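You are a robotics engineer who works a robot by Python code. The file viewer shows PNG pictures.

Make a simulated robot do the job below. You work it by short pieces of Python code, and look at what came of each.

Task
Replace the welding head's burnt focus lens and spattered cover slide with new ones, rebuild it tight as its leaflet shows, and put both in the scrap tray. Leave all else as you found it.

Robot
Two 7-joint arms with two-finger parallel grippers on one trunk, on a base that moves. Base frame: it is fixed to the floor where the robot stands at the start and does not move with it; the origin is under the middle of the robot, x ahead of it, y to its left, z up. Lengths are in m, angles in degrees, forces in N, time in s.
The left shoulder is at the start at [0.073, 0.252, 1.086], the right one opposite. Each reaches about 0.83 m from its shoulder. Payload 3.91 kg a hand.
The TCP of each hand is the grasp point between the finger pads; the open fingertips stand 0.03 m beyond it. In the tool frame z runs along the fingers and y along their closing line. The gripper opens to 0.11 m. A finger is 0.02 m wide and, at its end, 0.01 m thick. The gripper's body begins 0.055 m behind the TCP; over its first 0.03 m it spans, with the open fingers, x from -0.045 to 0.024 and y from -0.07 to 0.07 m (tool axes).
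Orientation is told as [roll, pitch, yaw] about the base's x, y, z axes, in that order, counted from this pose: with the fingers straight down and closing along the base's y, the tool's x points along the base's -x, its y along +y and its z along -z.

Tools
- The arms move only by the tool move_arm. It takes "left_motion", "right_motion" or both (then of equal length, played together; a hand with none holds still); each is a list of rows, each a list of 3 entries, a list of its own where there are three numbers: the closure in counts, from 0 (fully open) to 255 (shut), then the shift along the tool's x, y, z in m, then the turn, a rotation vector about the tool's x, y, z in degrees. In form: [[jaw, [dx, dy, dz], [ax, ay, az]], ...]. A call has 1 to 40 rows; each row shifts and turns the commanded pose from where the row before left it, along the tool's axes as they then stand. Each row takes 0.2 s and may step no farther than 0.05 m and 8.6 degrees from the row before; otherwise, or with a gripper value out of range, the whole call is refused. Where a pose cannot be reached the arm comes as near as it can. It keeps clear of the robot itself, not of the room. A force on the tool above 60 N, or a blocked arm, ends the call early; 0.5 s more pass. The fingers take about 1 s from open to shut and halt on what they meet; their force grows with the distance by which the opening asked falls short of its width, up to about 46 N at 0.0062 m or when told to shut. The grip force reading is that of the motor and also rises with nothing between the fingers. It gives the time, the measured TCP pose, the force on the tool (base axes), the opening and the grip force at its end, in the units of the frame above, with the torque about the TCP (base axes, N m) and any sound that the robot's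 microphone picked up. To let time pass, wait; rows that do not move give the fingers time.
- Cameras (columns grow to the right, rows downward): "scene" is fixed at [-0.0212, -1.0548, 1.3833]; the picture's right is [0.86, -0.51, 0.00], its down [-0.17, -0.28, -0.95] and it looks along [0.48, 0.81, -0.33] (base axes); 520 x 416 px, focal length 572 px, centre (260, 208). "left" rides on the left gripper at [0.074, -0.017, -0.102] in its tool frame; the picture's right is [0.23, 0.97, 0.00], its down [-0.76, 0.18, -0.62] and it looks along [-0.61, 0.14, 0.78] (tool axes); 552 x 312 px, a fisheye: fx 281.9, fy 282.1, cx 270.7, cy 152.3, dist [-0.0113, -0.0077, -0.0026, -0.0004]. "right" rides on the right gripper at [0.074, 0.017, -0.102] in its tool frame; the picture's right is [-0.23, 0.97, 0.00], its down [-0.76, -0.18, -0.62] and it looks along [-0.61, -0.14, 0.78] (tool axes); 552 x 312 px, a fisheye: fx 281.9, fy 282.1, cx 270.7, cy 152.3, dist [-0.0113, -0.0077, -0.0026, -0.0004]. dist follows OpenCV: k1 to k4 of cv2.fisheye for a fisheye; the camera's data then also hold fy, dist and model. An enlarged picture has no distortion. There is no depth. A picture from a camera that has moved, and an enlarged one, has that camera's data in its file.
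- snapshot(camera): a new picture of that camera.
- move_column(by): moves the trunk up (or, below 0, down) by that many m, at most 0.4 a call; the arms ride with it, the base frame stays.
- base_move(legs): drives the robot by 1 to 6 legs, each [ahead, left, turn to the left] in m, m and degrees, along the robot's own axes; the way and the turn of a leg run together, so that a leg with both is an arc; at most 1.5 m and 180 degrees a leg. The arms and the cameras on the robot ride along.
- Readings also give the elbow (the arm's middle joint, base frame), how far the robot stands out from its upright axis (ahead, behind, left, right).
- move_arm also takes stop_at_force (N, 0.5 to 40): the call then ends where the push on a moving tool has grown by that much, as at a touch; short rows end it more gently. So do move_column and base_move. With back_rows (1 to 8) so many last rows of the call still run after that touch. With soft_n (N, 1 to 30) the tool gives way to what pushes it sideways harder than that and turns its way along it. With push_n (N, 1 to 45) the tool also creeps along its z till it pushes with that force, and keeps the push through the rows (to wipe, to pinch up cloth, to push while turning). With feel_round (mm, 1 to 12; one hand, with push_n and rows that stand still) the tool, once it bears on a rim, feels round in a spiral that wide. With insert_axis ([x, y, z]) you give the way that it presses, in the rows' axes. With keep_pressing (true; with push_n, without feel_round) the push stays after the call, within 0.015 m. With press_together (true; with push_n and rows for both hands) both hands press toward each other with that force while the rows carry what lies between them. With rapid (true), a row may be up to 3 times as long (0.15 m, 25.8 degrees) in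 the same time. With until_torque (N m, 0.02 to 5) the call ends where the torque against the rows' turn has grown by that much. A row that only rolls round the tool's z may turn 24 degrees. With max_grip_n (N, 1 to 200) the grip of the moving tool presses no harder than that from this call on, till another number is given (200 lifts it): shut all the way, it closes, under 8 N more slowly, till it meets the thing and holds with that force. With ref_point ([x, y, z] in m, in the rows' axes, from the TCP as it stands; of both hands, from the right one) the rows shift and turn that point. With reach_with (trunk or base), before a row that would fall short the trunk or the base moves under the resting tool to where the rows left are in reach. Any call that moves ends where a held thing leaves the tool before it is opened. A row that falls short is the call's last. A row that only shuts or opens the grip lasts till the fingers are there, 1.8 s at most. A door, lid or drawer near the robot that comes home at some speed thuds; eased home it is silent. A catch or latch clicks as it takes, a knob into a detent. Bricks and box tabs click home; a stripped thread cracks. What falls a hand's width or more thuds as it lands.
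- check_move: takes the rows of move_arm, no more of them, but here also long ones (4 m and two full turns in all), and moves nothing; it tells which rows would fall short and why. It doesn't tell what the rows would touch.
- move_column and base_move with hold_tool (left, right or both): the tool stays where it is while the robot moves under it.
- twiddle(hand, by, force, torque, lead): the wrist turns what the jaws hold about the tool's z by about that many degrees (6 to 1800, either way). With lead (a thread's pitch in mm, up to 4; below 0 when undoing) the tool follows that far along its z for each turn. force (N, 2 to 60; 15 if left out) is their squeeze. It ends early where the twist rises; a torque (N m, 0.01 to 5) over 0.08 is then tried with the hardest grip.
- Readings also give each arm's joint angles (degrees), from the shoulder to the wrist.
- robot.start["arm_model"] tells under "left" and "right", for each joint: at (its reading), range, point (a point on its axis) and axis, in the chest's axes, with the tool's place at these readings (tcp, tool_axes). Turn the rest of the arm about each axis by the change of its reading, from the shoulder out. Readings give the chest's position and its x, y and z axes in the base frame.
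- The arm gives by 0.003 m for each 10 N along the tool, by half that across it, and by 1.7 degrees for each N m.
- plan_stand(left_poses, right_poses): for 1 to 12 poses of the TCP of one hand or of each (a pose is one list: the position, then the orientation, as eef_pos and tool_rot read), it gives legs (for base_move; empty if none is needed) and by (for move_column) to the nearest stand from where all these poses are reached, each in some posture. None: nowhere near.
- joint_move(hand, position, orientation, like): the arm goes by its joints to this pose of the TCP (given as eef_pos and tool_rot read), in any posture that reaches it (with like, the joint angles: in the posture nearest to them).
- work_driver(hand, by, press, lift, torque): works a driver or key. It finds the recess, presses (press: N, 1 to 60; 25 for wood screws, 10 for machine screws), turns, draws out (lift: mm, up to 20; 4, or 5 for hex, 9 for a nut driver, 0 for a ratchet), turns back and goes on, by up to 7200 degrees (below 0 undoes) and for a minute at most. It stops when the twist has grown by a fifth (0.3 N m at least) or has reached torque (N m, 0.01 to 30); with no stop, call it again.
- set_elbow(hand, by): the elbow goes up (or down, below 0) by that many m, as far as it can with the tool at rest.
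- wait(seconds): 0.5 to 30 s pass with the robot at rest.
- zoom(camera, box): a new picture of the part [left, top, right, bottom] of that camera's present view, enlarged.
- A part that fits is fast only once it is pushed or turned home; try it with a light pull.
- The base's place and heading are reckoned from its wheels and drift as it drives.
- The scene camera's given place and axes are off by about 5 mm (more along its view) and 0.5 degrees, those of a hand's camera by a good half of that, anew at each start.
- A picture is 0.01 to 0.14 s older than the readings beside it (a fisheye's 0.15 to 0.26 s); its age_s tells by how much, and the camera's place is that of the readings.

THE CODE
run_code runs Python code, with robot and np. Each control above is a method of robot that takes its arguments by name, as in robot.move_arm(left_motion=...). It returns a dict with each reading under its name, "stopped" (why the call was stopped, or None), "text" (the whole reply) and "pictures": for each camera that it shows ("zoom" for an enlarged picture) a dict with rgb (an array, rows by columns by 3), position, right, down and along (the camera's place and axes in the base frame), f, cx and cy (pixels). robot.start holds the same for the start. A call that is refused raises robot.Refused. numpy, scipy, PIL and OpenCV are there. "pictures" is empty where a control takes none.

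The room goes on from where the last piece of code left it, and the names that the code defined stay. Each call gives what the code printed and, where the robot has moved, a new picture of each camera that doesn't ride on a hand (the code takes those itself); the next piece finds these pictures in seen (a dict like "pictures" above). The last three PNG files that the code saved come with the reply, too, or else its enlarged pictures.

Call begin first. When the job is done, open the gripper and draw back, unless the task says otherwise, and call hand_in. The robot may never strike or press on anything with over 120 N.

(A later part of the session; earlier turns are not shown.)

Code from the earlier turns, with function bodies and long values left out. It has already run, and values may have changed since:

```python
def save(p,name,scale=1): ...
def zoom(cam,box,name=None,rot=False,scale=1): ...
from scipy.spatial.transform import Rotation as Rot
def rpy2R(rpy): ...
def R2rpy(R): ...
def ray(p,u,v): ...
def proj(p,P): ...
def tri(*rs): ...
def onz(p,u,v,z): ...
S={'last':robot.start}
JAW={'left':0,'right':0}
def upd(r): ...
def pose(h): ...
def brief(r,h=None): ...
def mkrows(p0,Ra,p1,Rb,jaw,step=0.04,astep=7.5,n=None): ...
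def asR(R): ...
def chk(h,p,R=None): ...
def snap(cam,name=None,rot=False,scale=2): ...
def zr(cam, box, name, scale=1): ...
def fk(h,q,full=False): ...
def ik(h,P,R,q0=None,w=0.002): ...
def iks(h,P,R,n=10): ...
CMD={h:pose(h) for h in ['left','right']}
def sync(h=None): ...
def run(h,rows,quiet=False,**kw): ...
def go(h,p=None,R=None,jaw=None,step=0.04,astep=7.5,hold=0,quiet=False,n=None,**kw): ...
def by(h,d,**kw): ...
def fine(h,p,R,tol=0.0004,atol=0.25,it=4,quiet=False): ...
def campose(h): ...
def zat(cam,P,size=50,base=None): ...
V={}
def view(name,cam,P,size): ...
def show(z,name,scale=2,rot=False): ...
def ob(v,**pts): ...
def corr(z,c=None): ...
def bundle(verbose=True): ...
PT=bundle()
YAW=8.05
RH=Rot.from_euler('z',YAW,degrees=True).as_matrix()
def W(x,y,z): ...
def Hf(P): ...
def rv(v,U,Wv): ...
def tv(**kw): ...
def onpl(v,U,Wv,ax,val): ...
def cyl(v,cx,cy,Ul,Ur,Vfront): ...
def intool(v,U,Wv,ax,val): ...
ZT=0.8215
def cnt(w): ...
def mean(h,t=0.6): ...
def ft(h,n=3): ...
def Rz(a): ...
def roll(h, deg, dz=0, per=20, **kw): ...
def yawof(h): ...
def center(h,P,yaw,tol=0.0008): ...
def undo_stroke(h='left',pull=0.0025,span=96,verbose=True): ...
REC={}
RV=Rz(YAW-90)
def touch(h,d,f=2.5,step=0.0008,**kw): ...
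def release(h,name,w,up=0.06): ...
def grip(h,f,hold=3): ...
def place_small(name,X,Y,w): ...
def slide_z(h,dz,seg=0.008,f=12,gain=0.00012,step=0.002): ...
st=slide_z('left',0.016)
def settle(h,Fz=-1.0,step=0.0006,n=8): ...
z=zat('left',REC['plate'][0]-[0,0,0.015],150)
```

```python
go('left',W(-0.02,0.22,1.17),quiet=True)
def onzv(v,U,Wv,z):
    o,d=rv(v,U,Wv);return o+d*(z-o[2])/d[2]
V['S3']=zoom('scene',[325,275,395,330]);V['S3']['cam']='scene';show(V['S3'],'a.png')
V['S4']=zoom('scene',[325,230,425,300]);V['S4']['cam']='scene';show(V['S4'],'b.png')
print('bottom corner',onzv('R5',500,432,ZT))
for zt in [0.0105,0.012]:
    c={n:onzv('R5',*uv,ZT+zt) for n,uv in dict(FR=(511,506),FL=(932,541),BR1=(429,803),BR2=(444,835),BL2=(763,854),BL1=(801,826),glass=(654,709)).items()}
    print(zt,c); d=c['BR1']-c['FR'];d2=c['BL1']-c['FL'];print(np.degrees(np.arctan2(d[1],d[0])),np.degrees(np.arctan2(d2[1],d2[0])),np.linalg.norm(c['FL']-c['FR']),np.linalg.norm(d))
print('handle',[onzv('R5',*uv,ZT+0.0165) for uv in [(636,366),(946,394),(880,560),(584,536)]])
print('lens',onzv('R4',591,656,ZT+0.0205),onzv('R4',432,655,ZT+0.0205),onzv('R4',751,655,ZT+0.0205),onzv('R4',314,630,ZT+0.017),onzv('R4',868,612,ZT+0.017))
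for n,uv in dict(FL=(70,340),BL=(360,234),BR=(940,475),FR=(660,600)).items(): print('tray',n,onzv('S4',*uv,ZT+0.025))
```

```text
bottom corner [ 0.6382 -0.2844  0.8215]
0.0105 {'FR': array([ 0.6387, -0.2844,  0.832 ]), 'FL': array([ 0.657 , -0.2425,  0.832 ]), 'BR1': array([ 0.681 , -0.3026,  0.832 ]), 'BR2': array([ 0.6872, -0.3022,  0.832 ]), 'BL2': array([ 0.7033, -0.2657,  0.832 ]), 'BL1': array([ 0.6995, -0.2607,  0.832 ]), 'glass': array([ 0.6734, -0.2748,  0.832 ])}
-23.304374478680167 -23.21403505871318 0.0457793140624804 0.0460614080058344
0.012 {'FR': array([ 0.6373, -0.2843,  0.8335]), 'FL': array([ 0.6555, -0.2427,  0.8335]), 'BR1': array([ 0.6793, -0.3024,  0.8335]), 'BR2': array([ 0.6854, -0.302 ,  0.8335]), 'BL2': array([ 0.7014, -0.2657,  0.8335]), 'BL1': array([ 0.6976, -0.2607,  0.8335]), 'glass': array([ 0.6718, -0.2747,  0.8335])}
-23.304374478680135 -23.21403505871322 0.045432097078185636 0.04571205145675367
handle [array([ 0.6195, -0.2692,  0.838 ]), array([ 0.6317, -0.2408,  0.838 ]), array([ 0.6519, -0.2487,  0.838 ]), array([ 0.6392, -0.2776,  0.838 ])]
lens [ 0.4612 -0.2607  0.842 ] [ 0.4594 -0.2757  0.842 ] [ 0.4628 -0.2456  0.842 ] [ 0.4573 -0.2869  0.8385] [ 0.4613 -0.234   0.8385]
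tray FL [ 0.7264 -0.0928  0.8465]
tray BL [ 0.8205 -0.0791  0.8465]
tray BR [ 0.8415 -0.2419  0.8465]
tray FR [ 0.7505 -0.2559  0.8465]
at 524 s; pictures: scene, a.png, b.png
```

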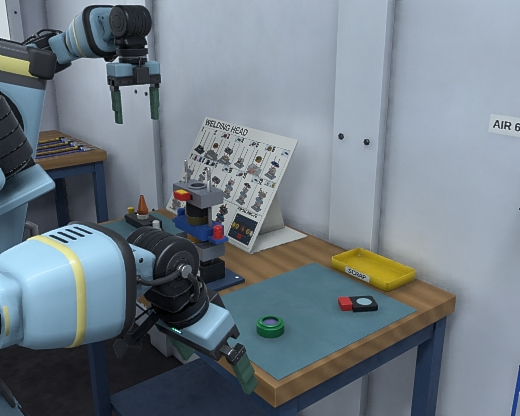

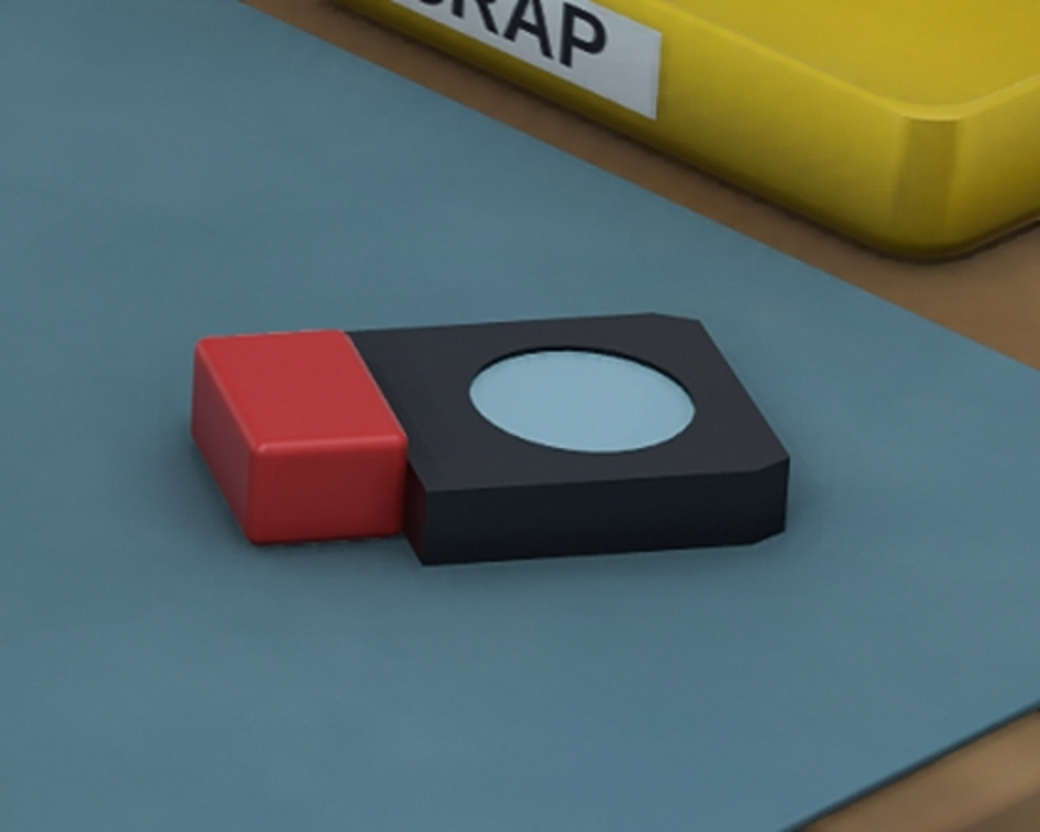

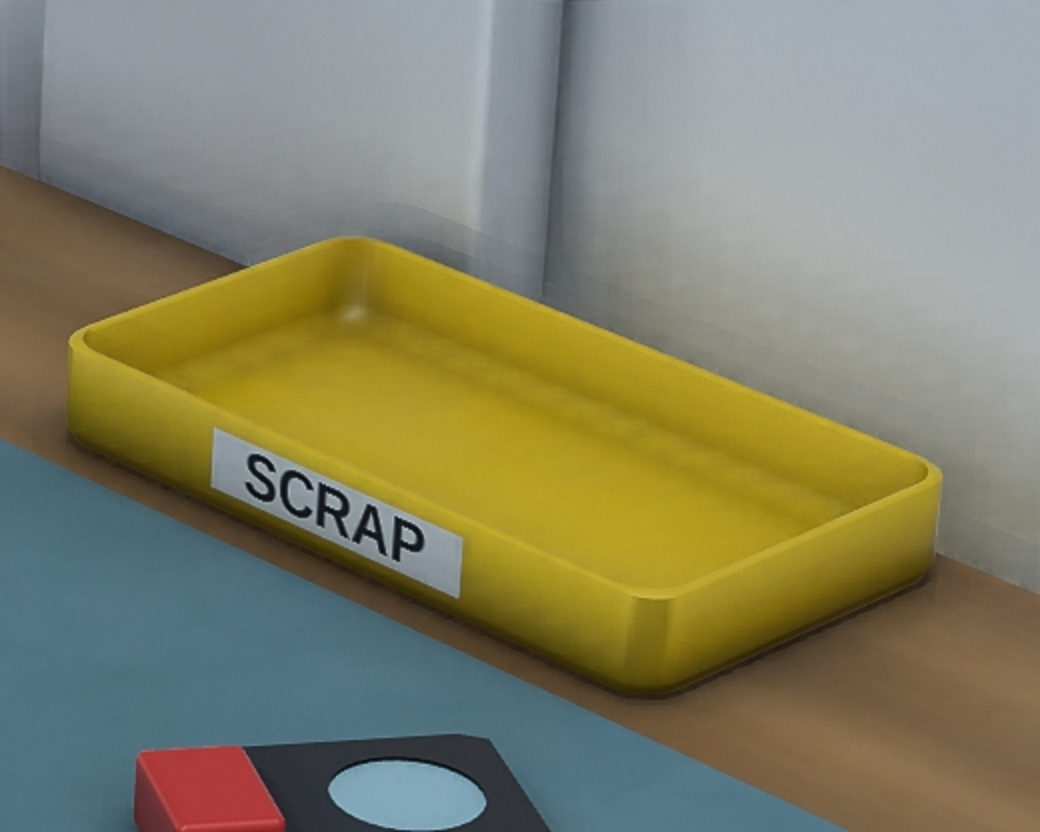

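```python
for n,P,rp in [('slide0',[0.6356,-0.259,0.855],[0,0,-23.3]),('slide20',[0.626,-0.255,0.855],[0,-20,-23.3]),('tray20',[0.745,-0.14,0.862],[0,-20,8]),('tray40',[0.765,-0.205,0.86],[0,-40,8]),('slot20',W(-0.05,0,1.045),[0,-20,8]),('slot20out',W(-0.11,0,1.045),[0,-20,8]),('slot0out',W(-0.10,0,1.045),[0,0,8]),('lens40',W(-0.015,0,0.985),[0,-40,8]),('lens40out',W(-0.08,0,1.0),[0,-40,8]),('newlens',[0.446,-0.263,0.853],[0,-40,8])]:
    q,e,m=ik('right',np.array(P),rp,np.array([100,40,-90,100,80,-80,55.]));print(n,np.round(q),round(e,4),round(m),fk('right',q,True)[2][3])
```

```text
slide0 [ 85.  16. -77.  33.  73. -78.  40.] 0.0002 31 [ 0.3416 -0.3172  1.1188]
slide20 [ 79.  29. -78.  66.  51. -71.  65.] 0.0 44 [ 0.3089 -0.3874  1.0966]
tray20 [ 86.  -4. -60.  11.  53. -51.   7.] 0.3219 9 [ 0.3477 -0.2026  1.1298]
tray40 [ 82.   2. -57.  11.  54. -32.  -0.] 0.0783 9 [ 0.3451 -0.2376  1.1111]
slot20 [115.  13. -99. 115.  75. -81.  96.] 0.0001 29 [ 0.3583 -0.3013  1.2766]
slot20out [ 118.   12. -101.  126.   76.  -82.  107.] 0.0001 18 [ 0.3561 -0.2958  1.293 ]
slot0out [115.  14. -98. 112.  97. -81.  90.] 0.0001 32 [ 0.3579 -0.3017  1.2785]
lens40 [  98.   14. -101.  117.   39.  -88.  100.] 0.0001 27 [ 0.359  -0.3022  1.1804]
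lens40out [ 107.   10. -107.  128.   44.  -92.  115.] 0.0002 16 [ 0.3643 -0.2843  1.2251]
newlens [ 38.  56. -54. 120.  17. -60.  56.] 0.0001 24 [ 0.1279 -0.5137  1.0404]
at 524 s; pictures: none, as the robot has not moved
```

```python
sync('right')
RS=rpy2R([0,-20,YAW])
go('right',[0.36,-0.30,1.08],RS,jaw=cnt(0.05))
chk('right',W(-0.075,0,1.10),RS)
go('right',W(-0.075,0,1.10),RS); sync('right')
go('right',W(-0.0525,0,1.075),hold=1,quiet=True); fine('right',W(-0.0525,0,1.075),RS,tol=0.0008,atol=0.4)
z=view('R6','right',W(-0.03,0,1.025),170);show(z,'a.png')
show(zat('scene',W(-0.02,0,1.04),80),'b.png')
```

```text
!! far from command [0.057  0.0811 0.0854]
right pos [ 0.303  -0.3811  0.9946] rot [0.0, -22.7, 14.7] F [0.3, 0.1, 0.4] T [0.01, -0.02, -0.01] open 0.0499 grip 0.1 J [126.5, 104.4, -122.4, 144.0, 66.7, -67.2, 29.0]
  >> right hand out of reach, approached as far as the arm can: row 3 (row 3: joint 4 at its end (1 is at the shoulder); short by 0.018 m and 1.0 degrees) | right joints allow a turn about the tool's z of: [150.0, -200.0]
right hand would fall short: row 1, 2, 3, 4, 5, 6, 7, 8, 9 (row 1: joint 4 at its end (1 is at the shoulder); short by 0.044 m and 1.0 degrees; another posture of the arm reaches the last pose; with reach_with the robot looks for a place from which the rows are in reach)
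!! far from command [0.0664 0.3847 0.1042]
right pos [ 0.3055 -0.3776  0.9958] rot [0.4, -22.4, 14.8] F [0.7, 0.2, 0.4] T [-0.02, -0.01, -0.02] open 0.0499 grip 0.0 J [126.6, 103.3, -122.3, 143.8, 67.4, -67.3, 29.7]
  >> right hand out of reach, approached as far as the arm can: row 1 (row 1: joint 4 at its end (1 is at the shoulder); short by 0.033 m and 1.0 degrees) | right joints allow a turn about the tool's z of: [140.0, -200.0]
!! far from command [0.0879 0.386  0.0787]
!! far from command [0.0671 0.3065 0.0629]
!! far from command [0.0663 0.3023 0.063 ]
!! far from command [0.0636 0.2981 0.0618]
!! far from command [0.0629 0.2927 0.0602]
fine 3 err mm [ -78.9851 -367.4655  -75.7   ] rot [  0.8 -22.   14.5] cmd-meas [0. 0. 0.]
at 529 s; pictures: scene, a.png, b.png
```

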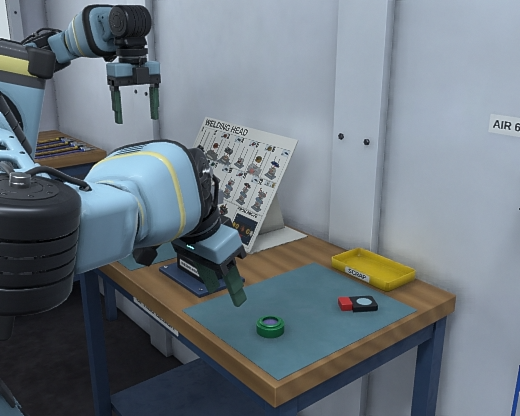

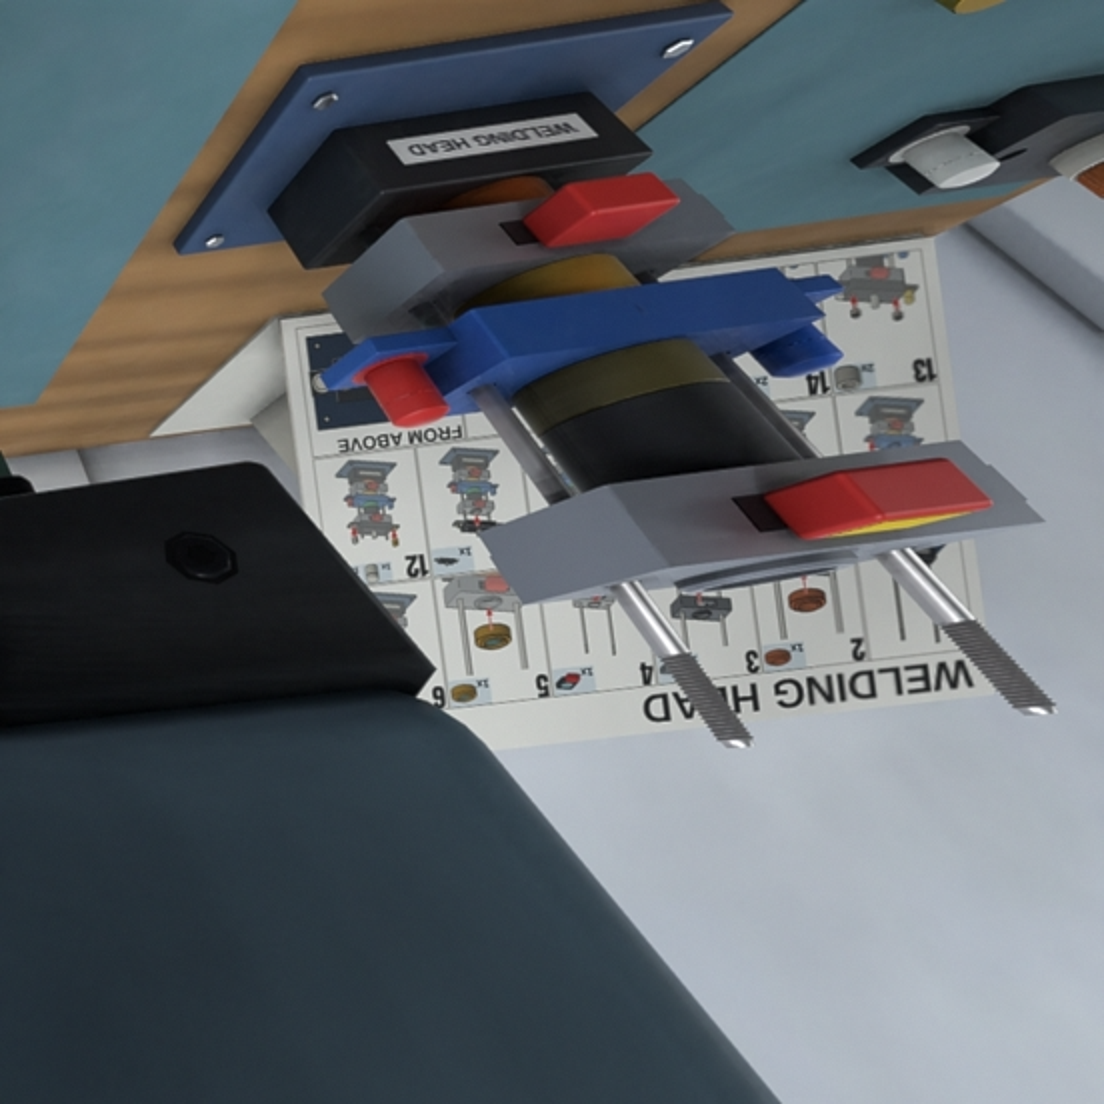

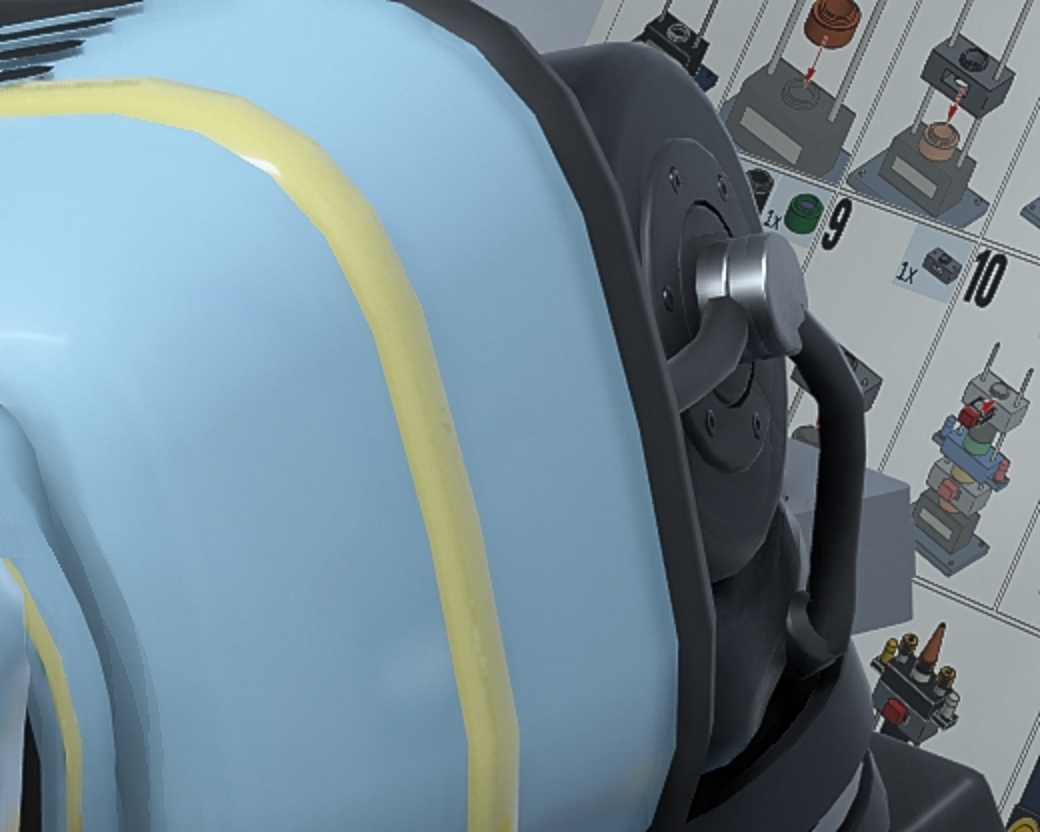

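```python
def run(h,rows,quiet=False,**kw):
    while rows:
        part=rows[:40];rows=rows[40:]
        r=upd(robot.move_arm(**{h+'_motion':part},**kw))
        p,R=CMD[h]
        for j,d,a in part: p=p+R@np.array(d);R=R@Rot.from_rotvec(a,degrees=True).as_matrix()
        CMD[h]=(p,R);JAW[h]=part[-1][0]
        if r.get('stopped') or 'push_n' in kw or 'soft_n' in kw or 'ref_point' in kw: sync(h)
        if r.get('stopped'):
            if not any(k in kw for k in ('until_torque','stop_at_force','push_n')): brief(r,h); raise RuntimeError('stopped')
            break
        e=np.linalg.norm(CMD[h][0]-pose(h)[0])
        if e>0.012 or 'out of reach' in r['text']: brief(r,h); sync(h); raise RuntimeError('fell short %.4f'%e)
    if not quiet or r.get('stopped'): brief(r,h)
    return r
sync('right')
chk('right',[0.46,-0.36,1.04],RS)
go('right',[0.46,-0.36,1.04],RS)
chk('right',[0.44,-0.18,1.12],RS)
go('right',[0.44,-0.18,1.12],RS)
chk('right',W(-0.065,0,1.13),RS)
```

```text
every row is in reach
right pos [ 0.4614 -0.3599  1.0398] rot [0.3, -19.9, 8.2] F [0.0, 0.2, 1.1] T [0.01, 0.02, 0.0] open 0.0499 grip 0.0 J [128.5, 71.2, -118.3, 117.1, 81.3, -65.1, 39.2]
  >> right joints allow a turn about the tool's z of: [130.0, -210.0]
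every row is in reach
right pos [ 0.4423 -0.1789  1.1223] rot [0.3, -20.0, 8.2] F [-0.3, -1.3, 0.5] T [0.04, 0.03, -0.03] open 0.0499 grip 0.1 J [132.2, 45.7, -108.9, 122.1, 88.2, -72.9, 67.9]
  >> right joints allow a turn about the tool's z of: [100.0, -240.0]
every row is in reach
at 532 s; pictures: scene
```

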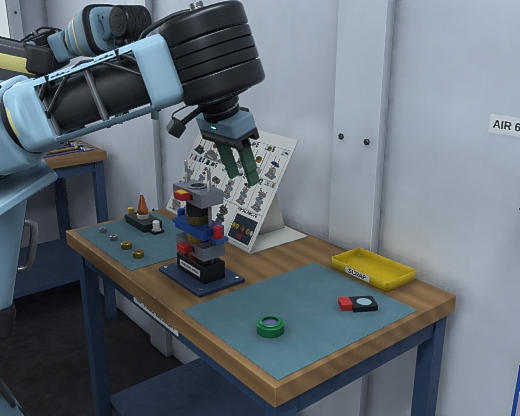

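```python
go('right',W(-0.065,-0.08,1.14),RS,quiet=True)
go('right',W(-0.065,0,1.13),RS); sync('right')
go('right',W(-0.0525,0,1.075),hold=1,quiet=True); fine('right',W(-0.0525,0,1.075),RS,tol=0.0008,atol=0.4)
z=view('R6','right',W(-0.03,0,1.025),170);show(z,'a.png')
show(zat('scene',W(-0.02,0,1.04),80),'b.png')
```

```text
right pos [0.3838 0.0073 1.1319] rot [0.2, -20.0, 8.2] F [-0.7, -0.2, 0.0] T [0.0, 0.0, 0.03] open 0.0499 grip 0.0 J [134.6, 13.7, -102.5, 115.8, 93.5, -73.8, 93.1]
  >> right joints allow a turn about the tool's z of: [80.0, -260.0]
fine 1 err mm [-0.0851  0.6345  0.2   ] rot [  0.3 -20.    7.7] cmd-meas [ 3.3532 -1.6221 -0.28  ]
at 537 s; pictures: scene, a.png, b.png
```

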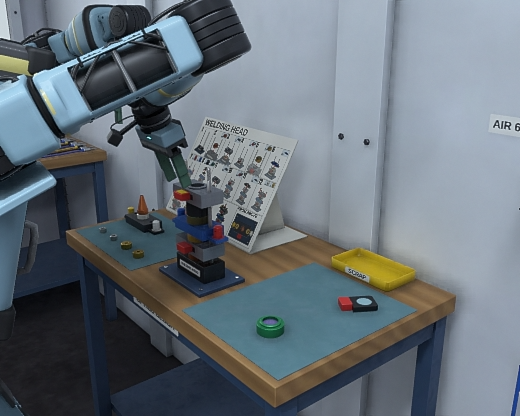

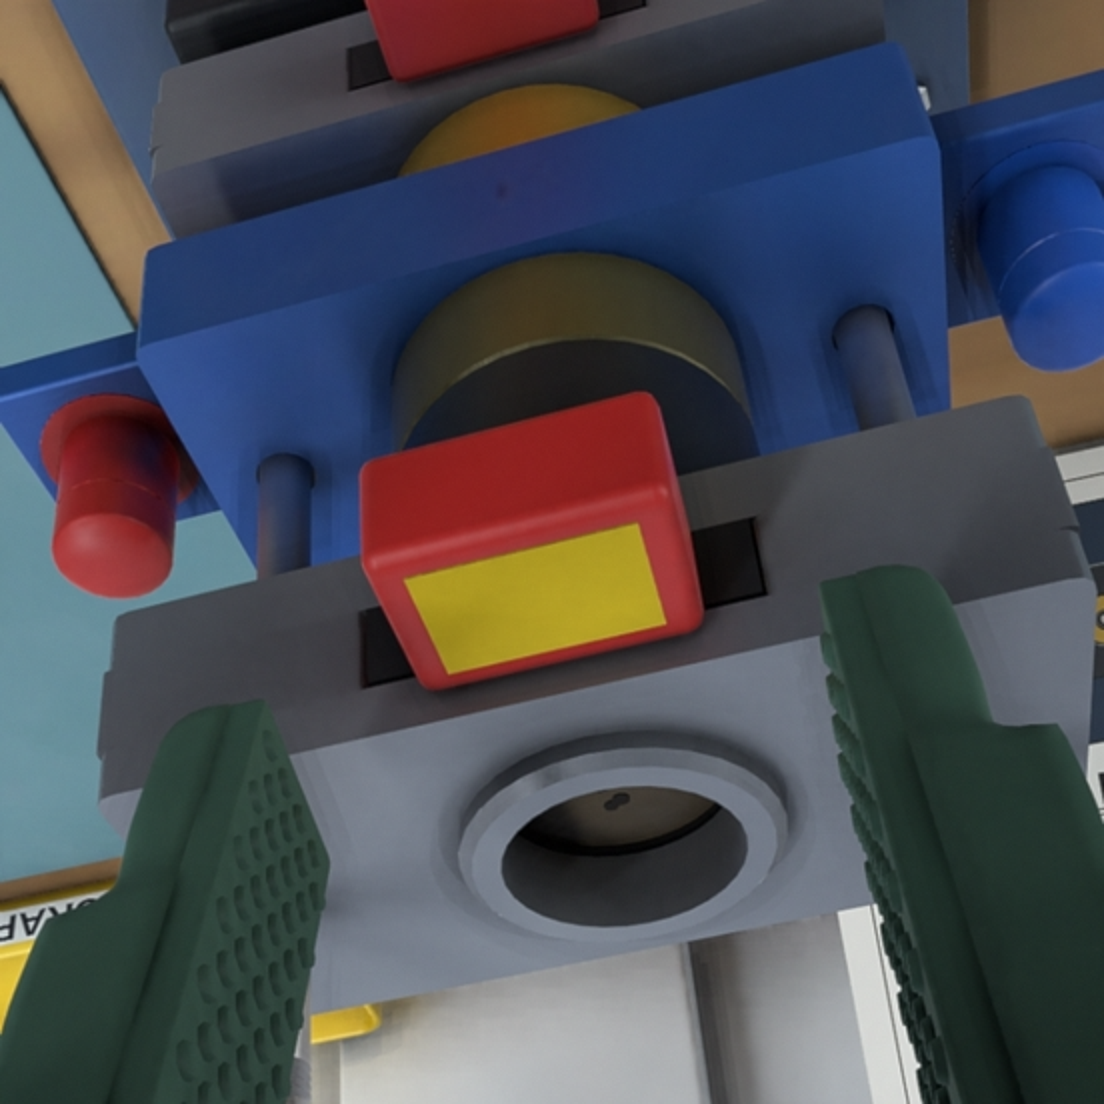

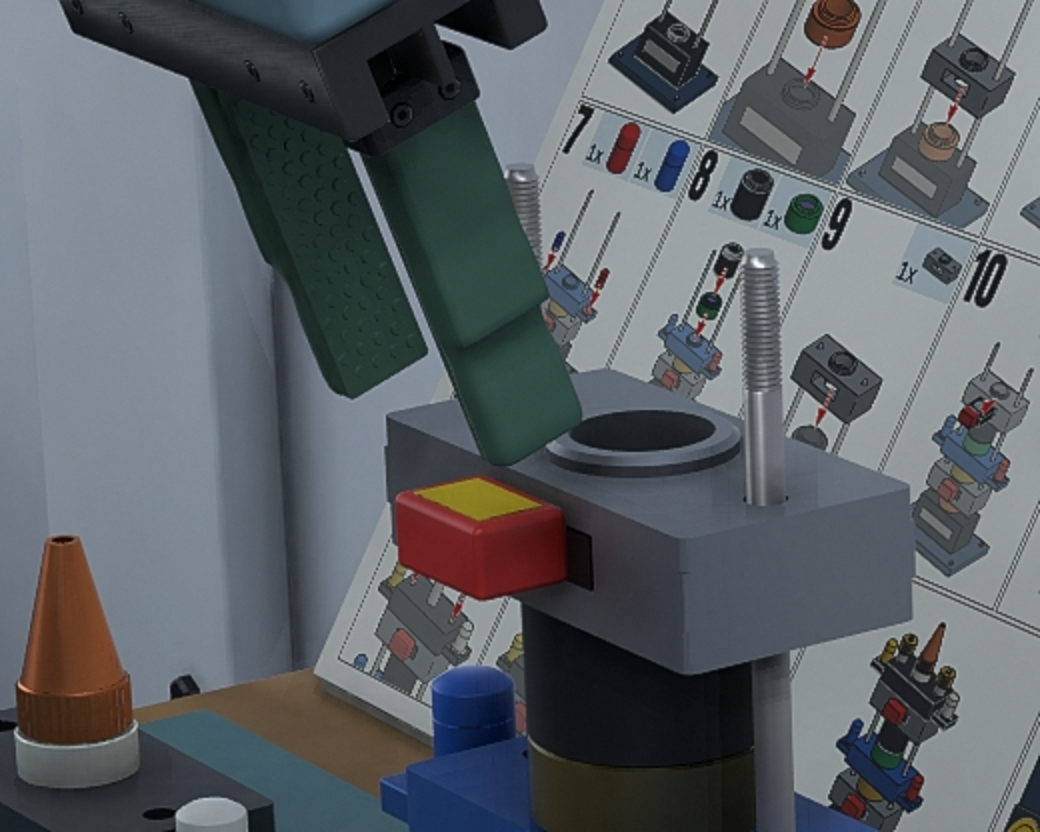

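```python
for n,uv in dict(tagFR=(404,578),tagFL=(638,523),tagBL=(666,625),tagBR=(449,674)).items(): print(n,(onpl('R6',*uv,2,1.0292)-Hf(PT[n]))*1000)
V['R6']['tp']=V['R6']['tool']
print('finger corners',intool('R6',265,701,2,0.03),intool('R6',329,865,2,0.03),intool('R6',820,583,2,0.03))
print('slot',[onpl('R6',*uv,0,-0.028) for uv in [(360,612),(362,688),(755,517),(767,595)]])
touch('right',[0,0,1.046-pose('right')[0][2]],f=4,step=0.003)
fine('right',W(-0.0525,0,1.046),RS,tol=0.0008,atol=0.4)
z=view('R7','right',W(-0.03,0,1.025),170);show(z,'a.png')
show(zat('scene',W(-0.02,0,1.04),80),'b.png')
```

```text
tagFR [-1.537   1.0316  0.0493]
tagFL [-1.2235  0.6655  0.0434]
tagBL [-0.8851  0.5183  0.0664]
tagBR [-1.1581  0.8282  0.1352]
finger corners [  9.7868 -25.4901  30.    ] [-10.1809 -25.9731  30.    ] [ 9.1903 27.7703 30.    ]
slot [array([-0.028 , -0.0226,  1.0118]), array([-0.028 , -0.0227,  1.0235]), array([-0.028 ,  0.0246,  1.0116]), array([-0.028 ,  0.0241,  1.0235])]
NO touch [-0.0487 -0.0017  1.0445] F [1.3, -0.3, 0.0] open 0.0499 [] 
fine 3 err mm [-0.5851  1.5345 -0.7   ] rot [  0.2 -20.    8. ] cmd-meas [ 1.1655 -1.3526  0.18  ]
at 541 s; pictures: scene, a.png, b.png
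```

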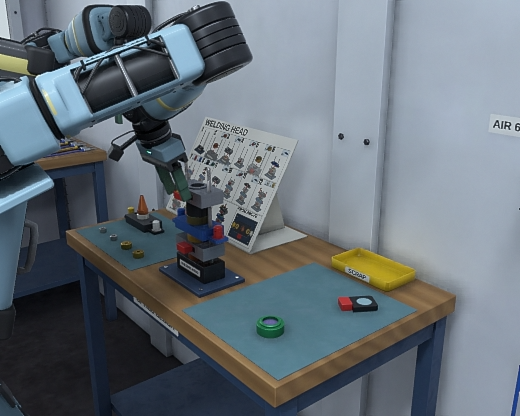

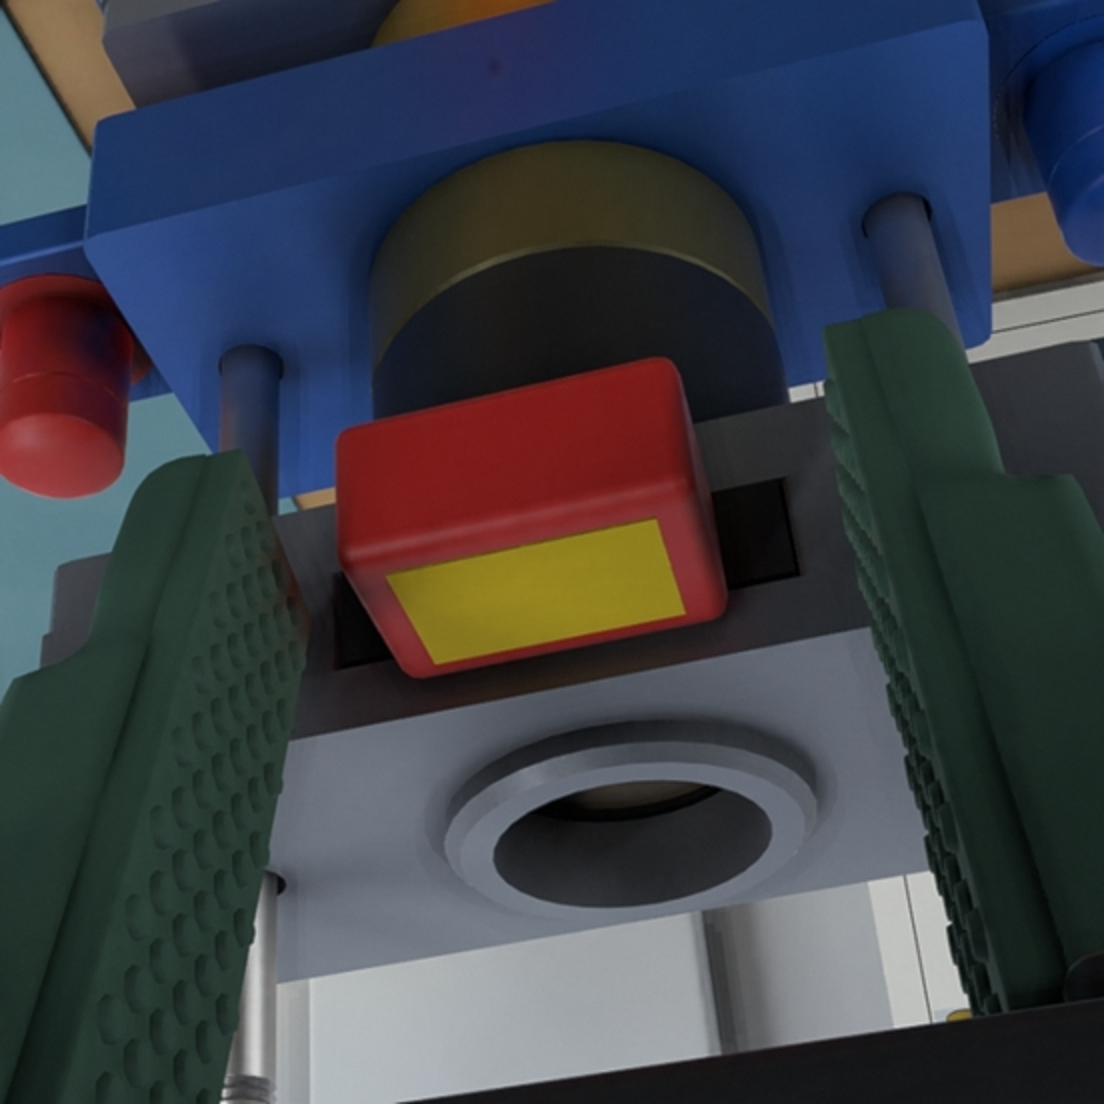

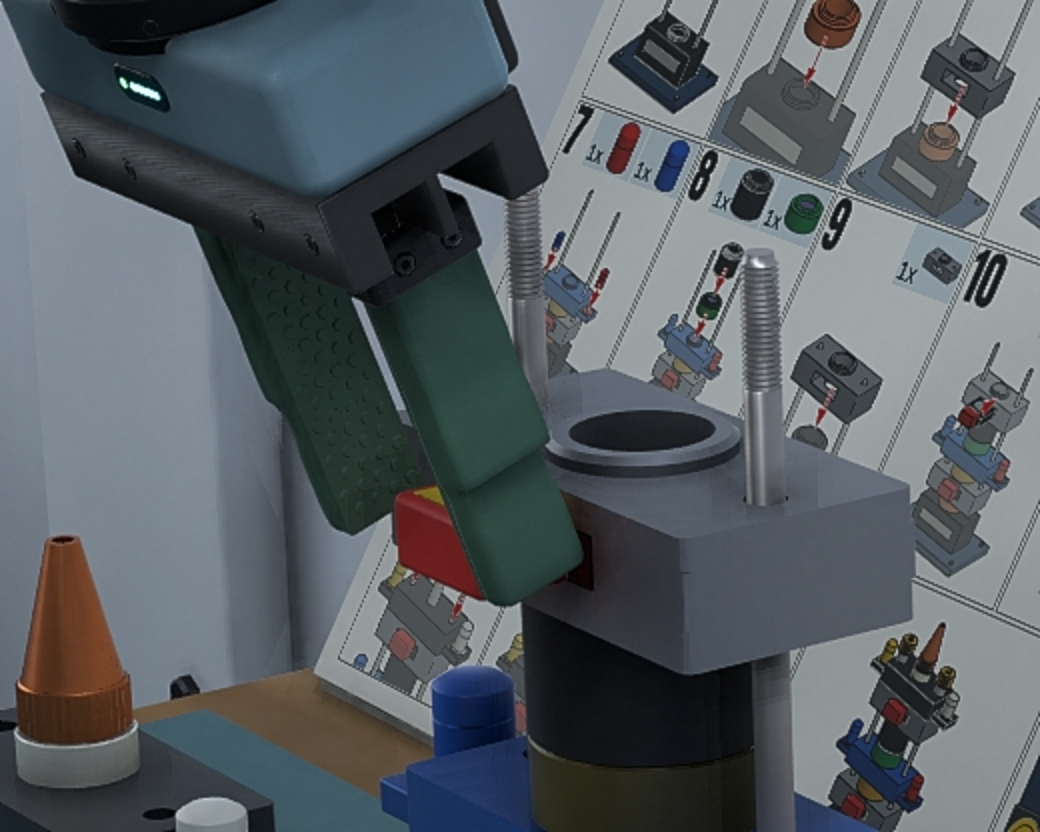

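```python
def slide(h,d,seg=0.008,f=12,gain=0.00012,step=0.002,wz=0.0):
    d=np.array(d,float);L=np.linalg.norm(d);u=d/L
    n=int(np.ceil(L/seg))
    for i in range(n):
        p0,Ra=CMD[h]
        r=upd(robot.move_arm(**{h+'_motion':mkrows(p0,Ra,p0+d/n,Ra,JAW[h],step)},stop_at_force=f))
        if r['stopped']: sync(h)
        else: CMD[h]=(p0+d/n,Ra)
        known=('time','left','right','trunk','robot x','stands','chest','stopped in row')
        ex=[l for l in r['text'].split('\n') if not l.startswith(known)]
        F=mean(h,0.5);print(Hf(pose(h)[0]),S['last'][h+'_tool_rot'],'F',np.round(RH.T@F,1),'T',S['last'][h+'_ft_torque'],S['last'][h+'_opening'],'STOP' if r['stopped'] else '',ex or '')
        if r['stopped']: return r['stopped']
        F=F+[0,0,wz];Fl=F-u*(F@u)
        if np.linalg.norm(Fl)>1.5: by(h,Fl*gain,quiet=True)
F=grip('right',200);REC['slide_in']=pose('right')
V['slide_in']=zat('right',W(-0.03,0,1.025),170)
st=slide('right',RH@[-0.032,0,0],f=20)
z=view('R8','right',W(-0.03,0,1.025),170);show(z,'a.png')
show(zat('scene',W(-0.02,0,1.04),80),'b.png')
```

```text
grip open 0.031 force 45.8 F [-0.2294 -1.836  -0.21  ] T [-0.04, 0.0, -0.03] at [-0.0533  0.0015  1.0454] [-0.1, -20.4, 8.2]
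[-0.0612  0.0016  1.0454] [0.0, -20.4, 8.3] F [ 0.1 -1.7  0.6] T [-0.02, -0.03, -0.08] 0.031  
[-0.0692  0.0012  1.0452] [0.0, -20.4, 8.3] F [ 0.1 -1.4  0.1] T [-0.02, -0.02, -0.02] 0.031  
[-0.0789  0.0011  1.0461] [-0.1, -20.4, 8.2] F [ 0.1 -0.8 -0.4] T [-0.03, -0.01, -0.03] 0.031  
[-0.0864  0.0017  1.0452] [0.0, -20.3, 8.4] F [ 0.4 -0.2 -0. ] T [-0.01, 0.0, 0.0] 0.031
at 552 s; pictures: scene, a.png, b.png
```

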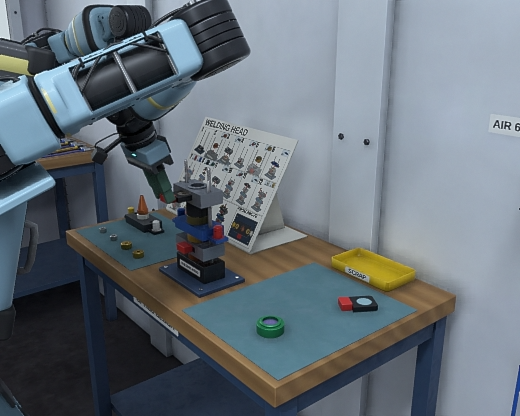

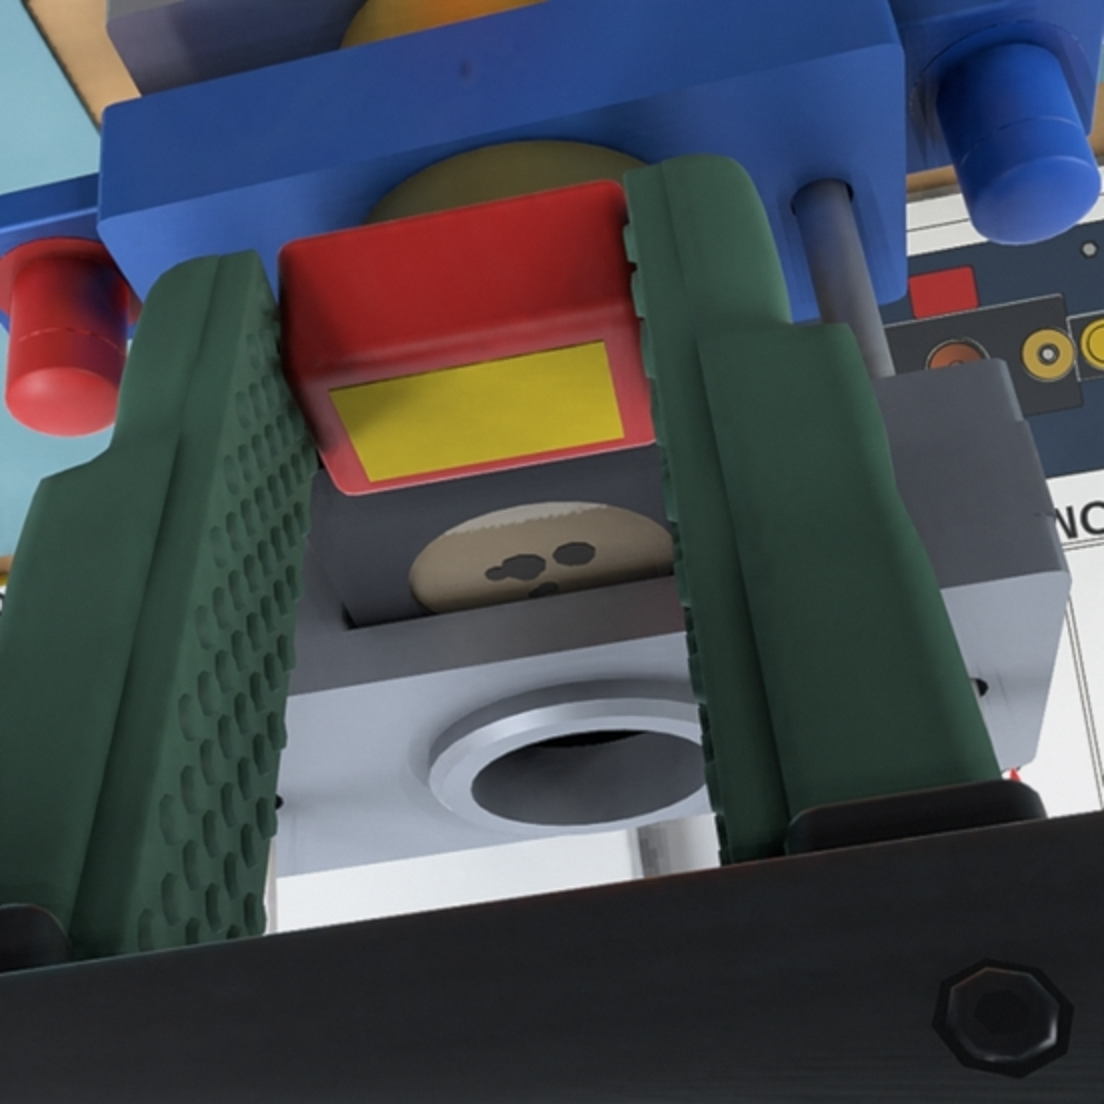

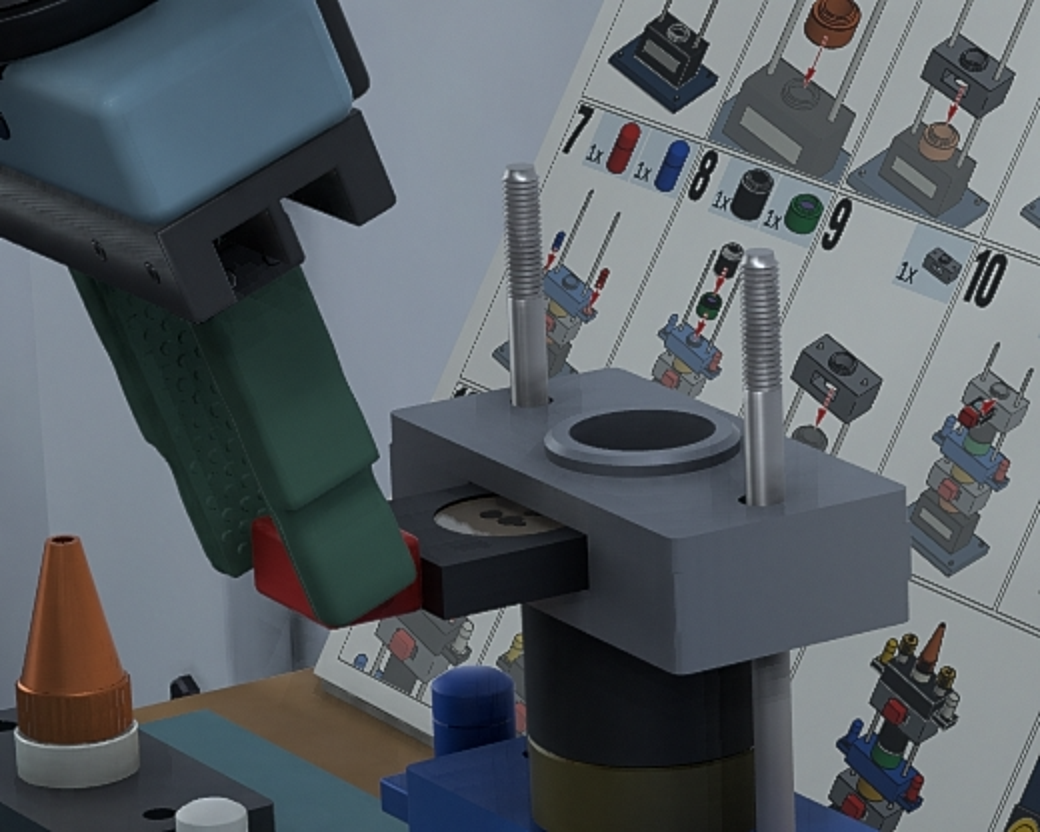

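```python
st=slide('right',RH@[-0.016,0,0],f=20); assert st is None
REC['slide_48']=pose('right');V['slide_48']=view('slide_48','right',W(-0.04,0,1.02),170);V['slide_48s']=zat('scene',W(-0.03,0,1.03),70)
st=slide('right',RH@[-0.008,0,0],f=20); assert st is None
REC['slide_56']=pose('right');z=view('slide_56','right',W(-0.04,0,1.02),170);show(z,'a.png');V['slide_56s']=zat('scene',W(-0.03,0,1.03),70);show(V['slide_56s'],'b.png')
by('right',RH@[-0.012,0,0],step=0.01,quiet=True)
chk('right',W(-0.12,-0.10,1.05))
chk('right',W(-0.12,0,1.13))
```

```text
[-0.0936  0.0009  1.0464] [0.0, -20.4, 8.4] F [0.5 0.  0.4] T [0.01, 0.02, -0.02] 0.031  
[-0.1011  0.0013  1.0462] [-0.1, -20.5, 8.3] F [-0.1  0.2 -0.1] T [0.02, 0.03, -0.05] 0.031  
[-0.109   0.0022  1.0485] [-0.1, -20.5, 8.3] F [-0.1 -0.2  0.2] T [-0.02, 0.01, -0.01] 0.031  
every row is in reach
every row is in reach
at 559 s; pictures: scene, a.png, b.png
```

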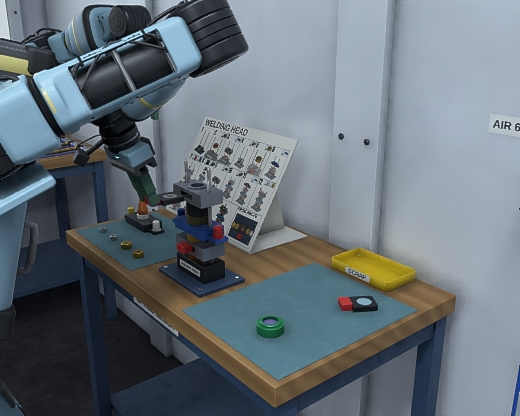

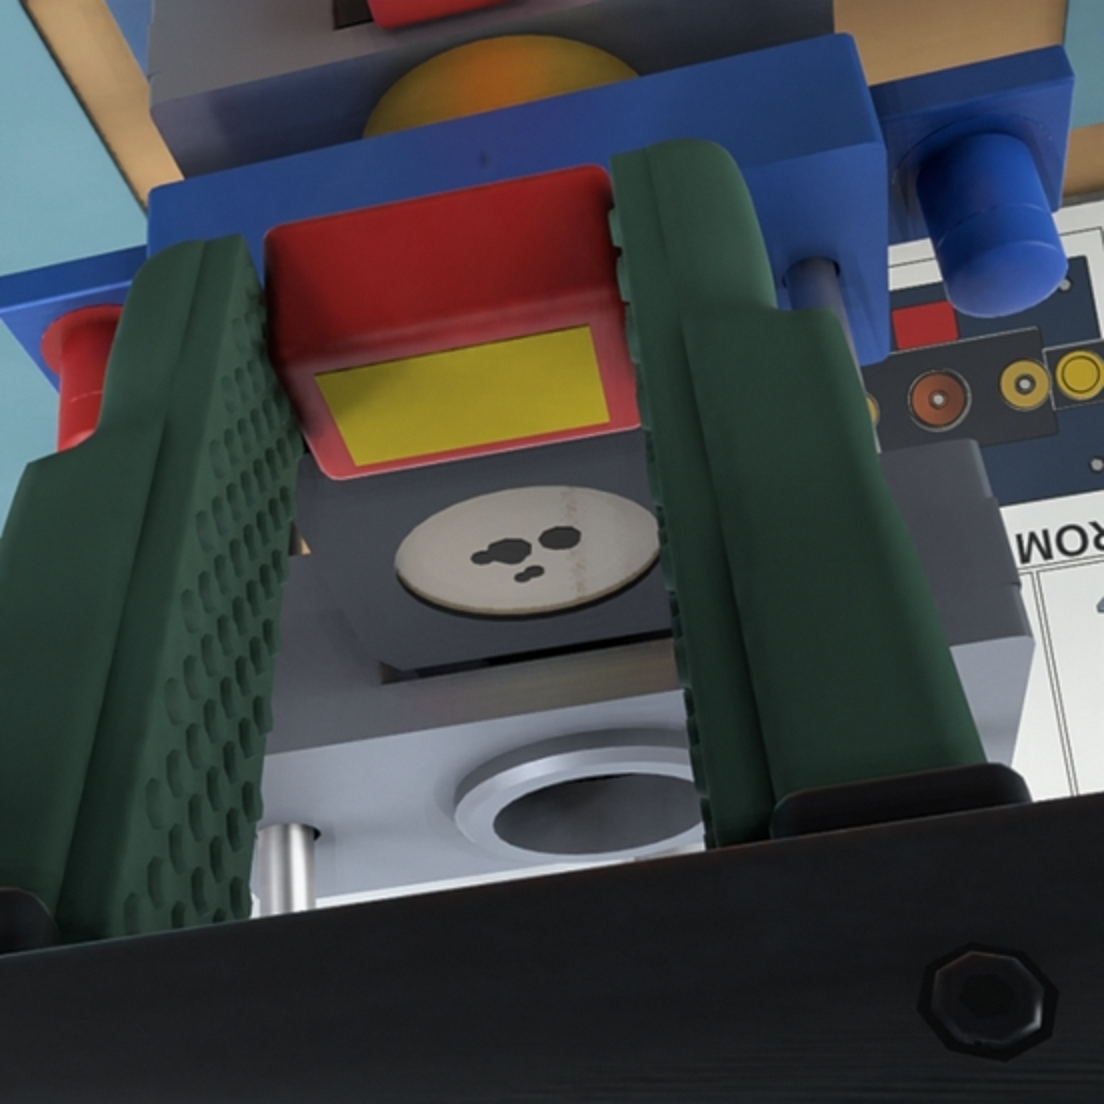

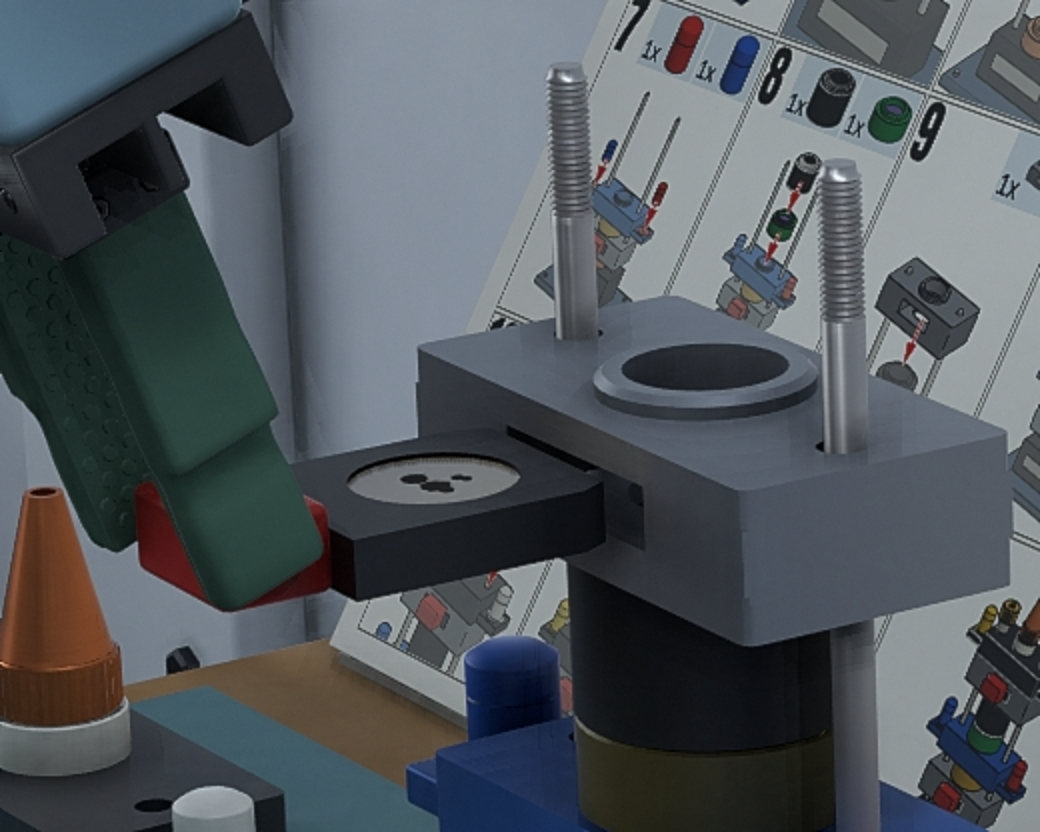

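```python
go('right',W(-0.115,0,1.135),quiet=True)
go('right',W(-0.08,-0.10,1.14),quiet=True)
go('right',[0.46,-0.20,1.13],quiet=True)
go('right',[0.58,-0.19,1.12])
print(robot.plan_stand(right_poses=[[0.745,-0.135,0.862,0,-20,8],[0.745,-0.135,0.92,0,-20,8],[0.765,-0.205,0.86,0,-40,8]])['text'])
r=upd(robot.move_column(by=-0.16)); sync(); brief(r); print(r['chest position'],r['chest axes'],r['stands out'])
chk('right',[0.745,-0.135,0.92])
```

```text
right pos [ 0.5796 -0.1904  1.1212] rot [0.2, -20.2, 8.2] F [0.3, 0.3, -0.3] T [0.03, 0.02, 0.01] open 0.031 grip 45.4 J [126.1, 35.9, -107.4, 91.3, 91.9, -70.5, 46.9]
  >> right joints allow a turn about the tool's z of: [120.0, -210.0]
legs: [[0.15, 0.0, 0.0]]
by: -0.1
left pos [0.3942 0.2281 1.0113] rot [0.1, 0.0, -81.6] F [-0.5, -0.6, 0.2] T [-0.02, -0.01, -0.02] open 0.0795 grip 0.1 J [120.2, 49.9, -57.8, 124.9, 107.2, -115.6, -3.1]
right pos [ 0.5783 -0.1899  0.9628] rot [-0.2, -19.8, 8.4] F [0.8, 0.6, -0.4] T [0.02, 0.01, -0.01] open 0.031 grip 46.4 J [112.3, 37.5, -61.2, 102.4, 70.0, -101.2, 48.8]
[0.0608, 0.0004, 1.0666] [[0.8423, 0.0, -0.539], [0.0, 1.0, 0.0001], [0.539, -0.0001, 0.8423]] [0.603, 0.313, 0.565, 0.511]
every row is in reach
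at 567 s; pictures: scene
```

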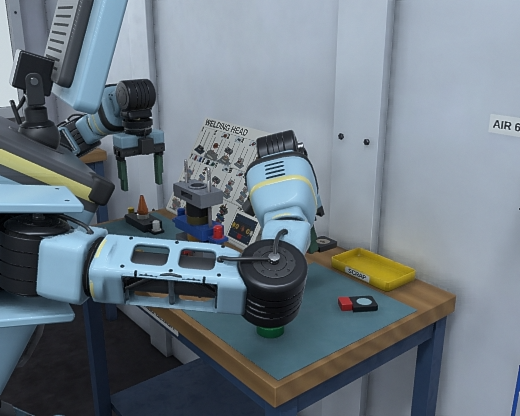

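```python
go('right',[0.66,-0.21,0.97])
z=view('T1','right',[0.785,-0.167,0.83],300);show(z,'a.png')
for yaw in [8,50,88]:
  for P in [[0.748,-0.135,0.862],[0.775,-0.17,0.862]]:
    q,e,m=ik('right',np.array(P),[0,-20,yaw],np.array(S['last']['right_joint angles']));print(yaw,P,np.round(q),round(e,4),round(m),fk('right',q,True)[2][3])
```

```text
right pos [ 0.6582 -0.2085  0.965 ] rot [0.2, -20.3, 8.3] F [0.2, 0.6, -0.5] T [-0.01, 0.02, 0.05] open 0.031 grip 46.0 J [114.9, 31.7, -61.6, 81.8, 67.0, -96.4, 34.8]
  >> right joints allow a turn about the tool's z of: [150.0, -210.0]
8 [0.748, -0.135, 0.862] [116.  11. -77.  44.  68. -76.  25.] 0.0001 34 [ 0.409  -0.2842  1.026 ]
8 [0.775, -0.17, 0.862] [117.   5. -70.  26.  66. -74.  12.] 0.0005 24 [ 0.4112 -0.2538  1.0332]
50 [0.748, -0.135, 0.862] [116.   8. -70.  32.  80. -77. -29.] 0.0003 30 [ 0.4102 -0.2716  1.0279]
50 [0.775, -0.17, 0.862] [118.   2. -57.  11.  70. -75. -44.] 0.0994 9 [ 0.4115 -0.2357  1.0468]
88 [0.748, -0.135, 0.862] [119.   0. -59.  11.  78. -84. -79.] 0.1974 9 [ 0.4109 -0.2259  1.0475]
88 [0.775, -0.17, 0.862] [118.   3. -57.  11.  76. -81. -82.] 0.3808 9 [ 0.4118 -0.2433  1.0472]
at 568 s; pictures: scene, a.png
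```

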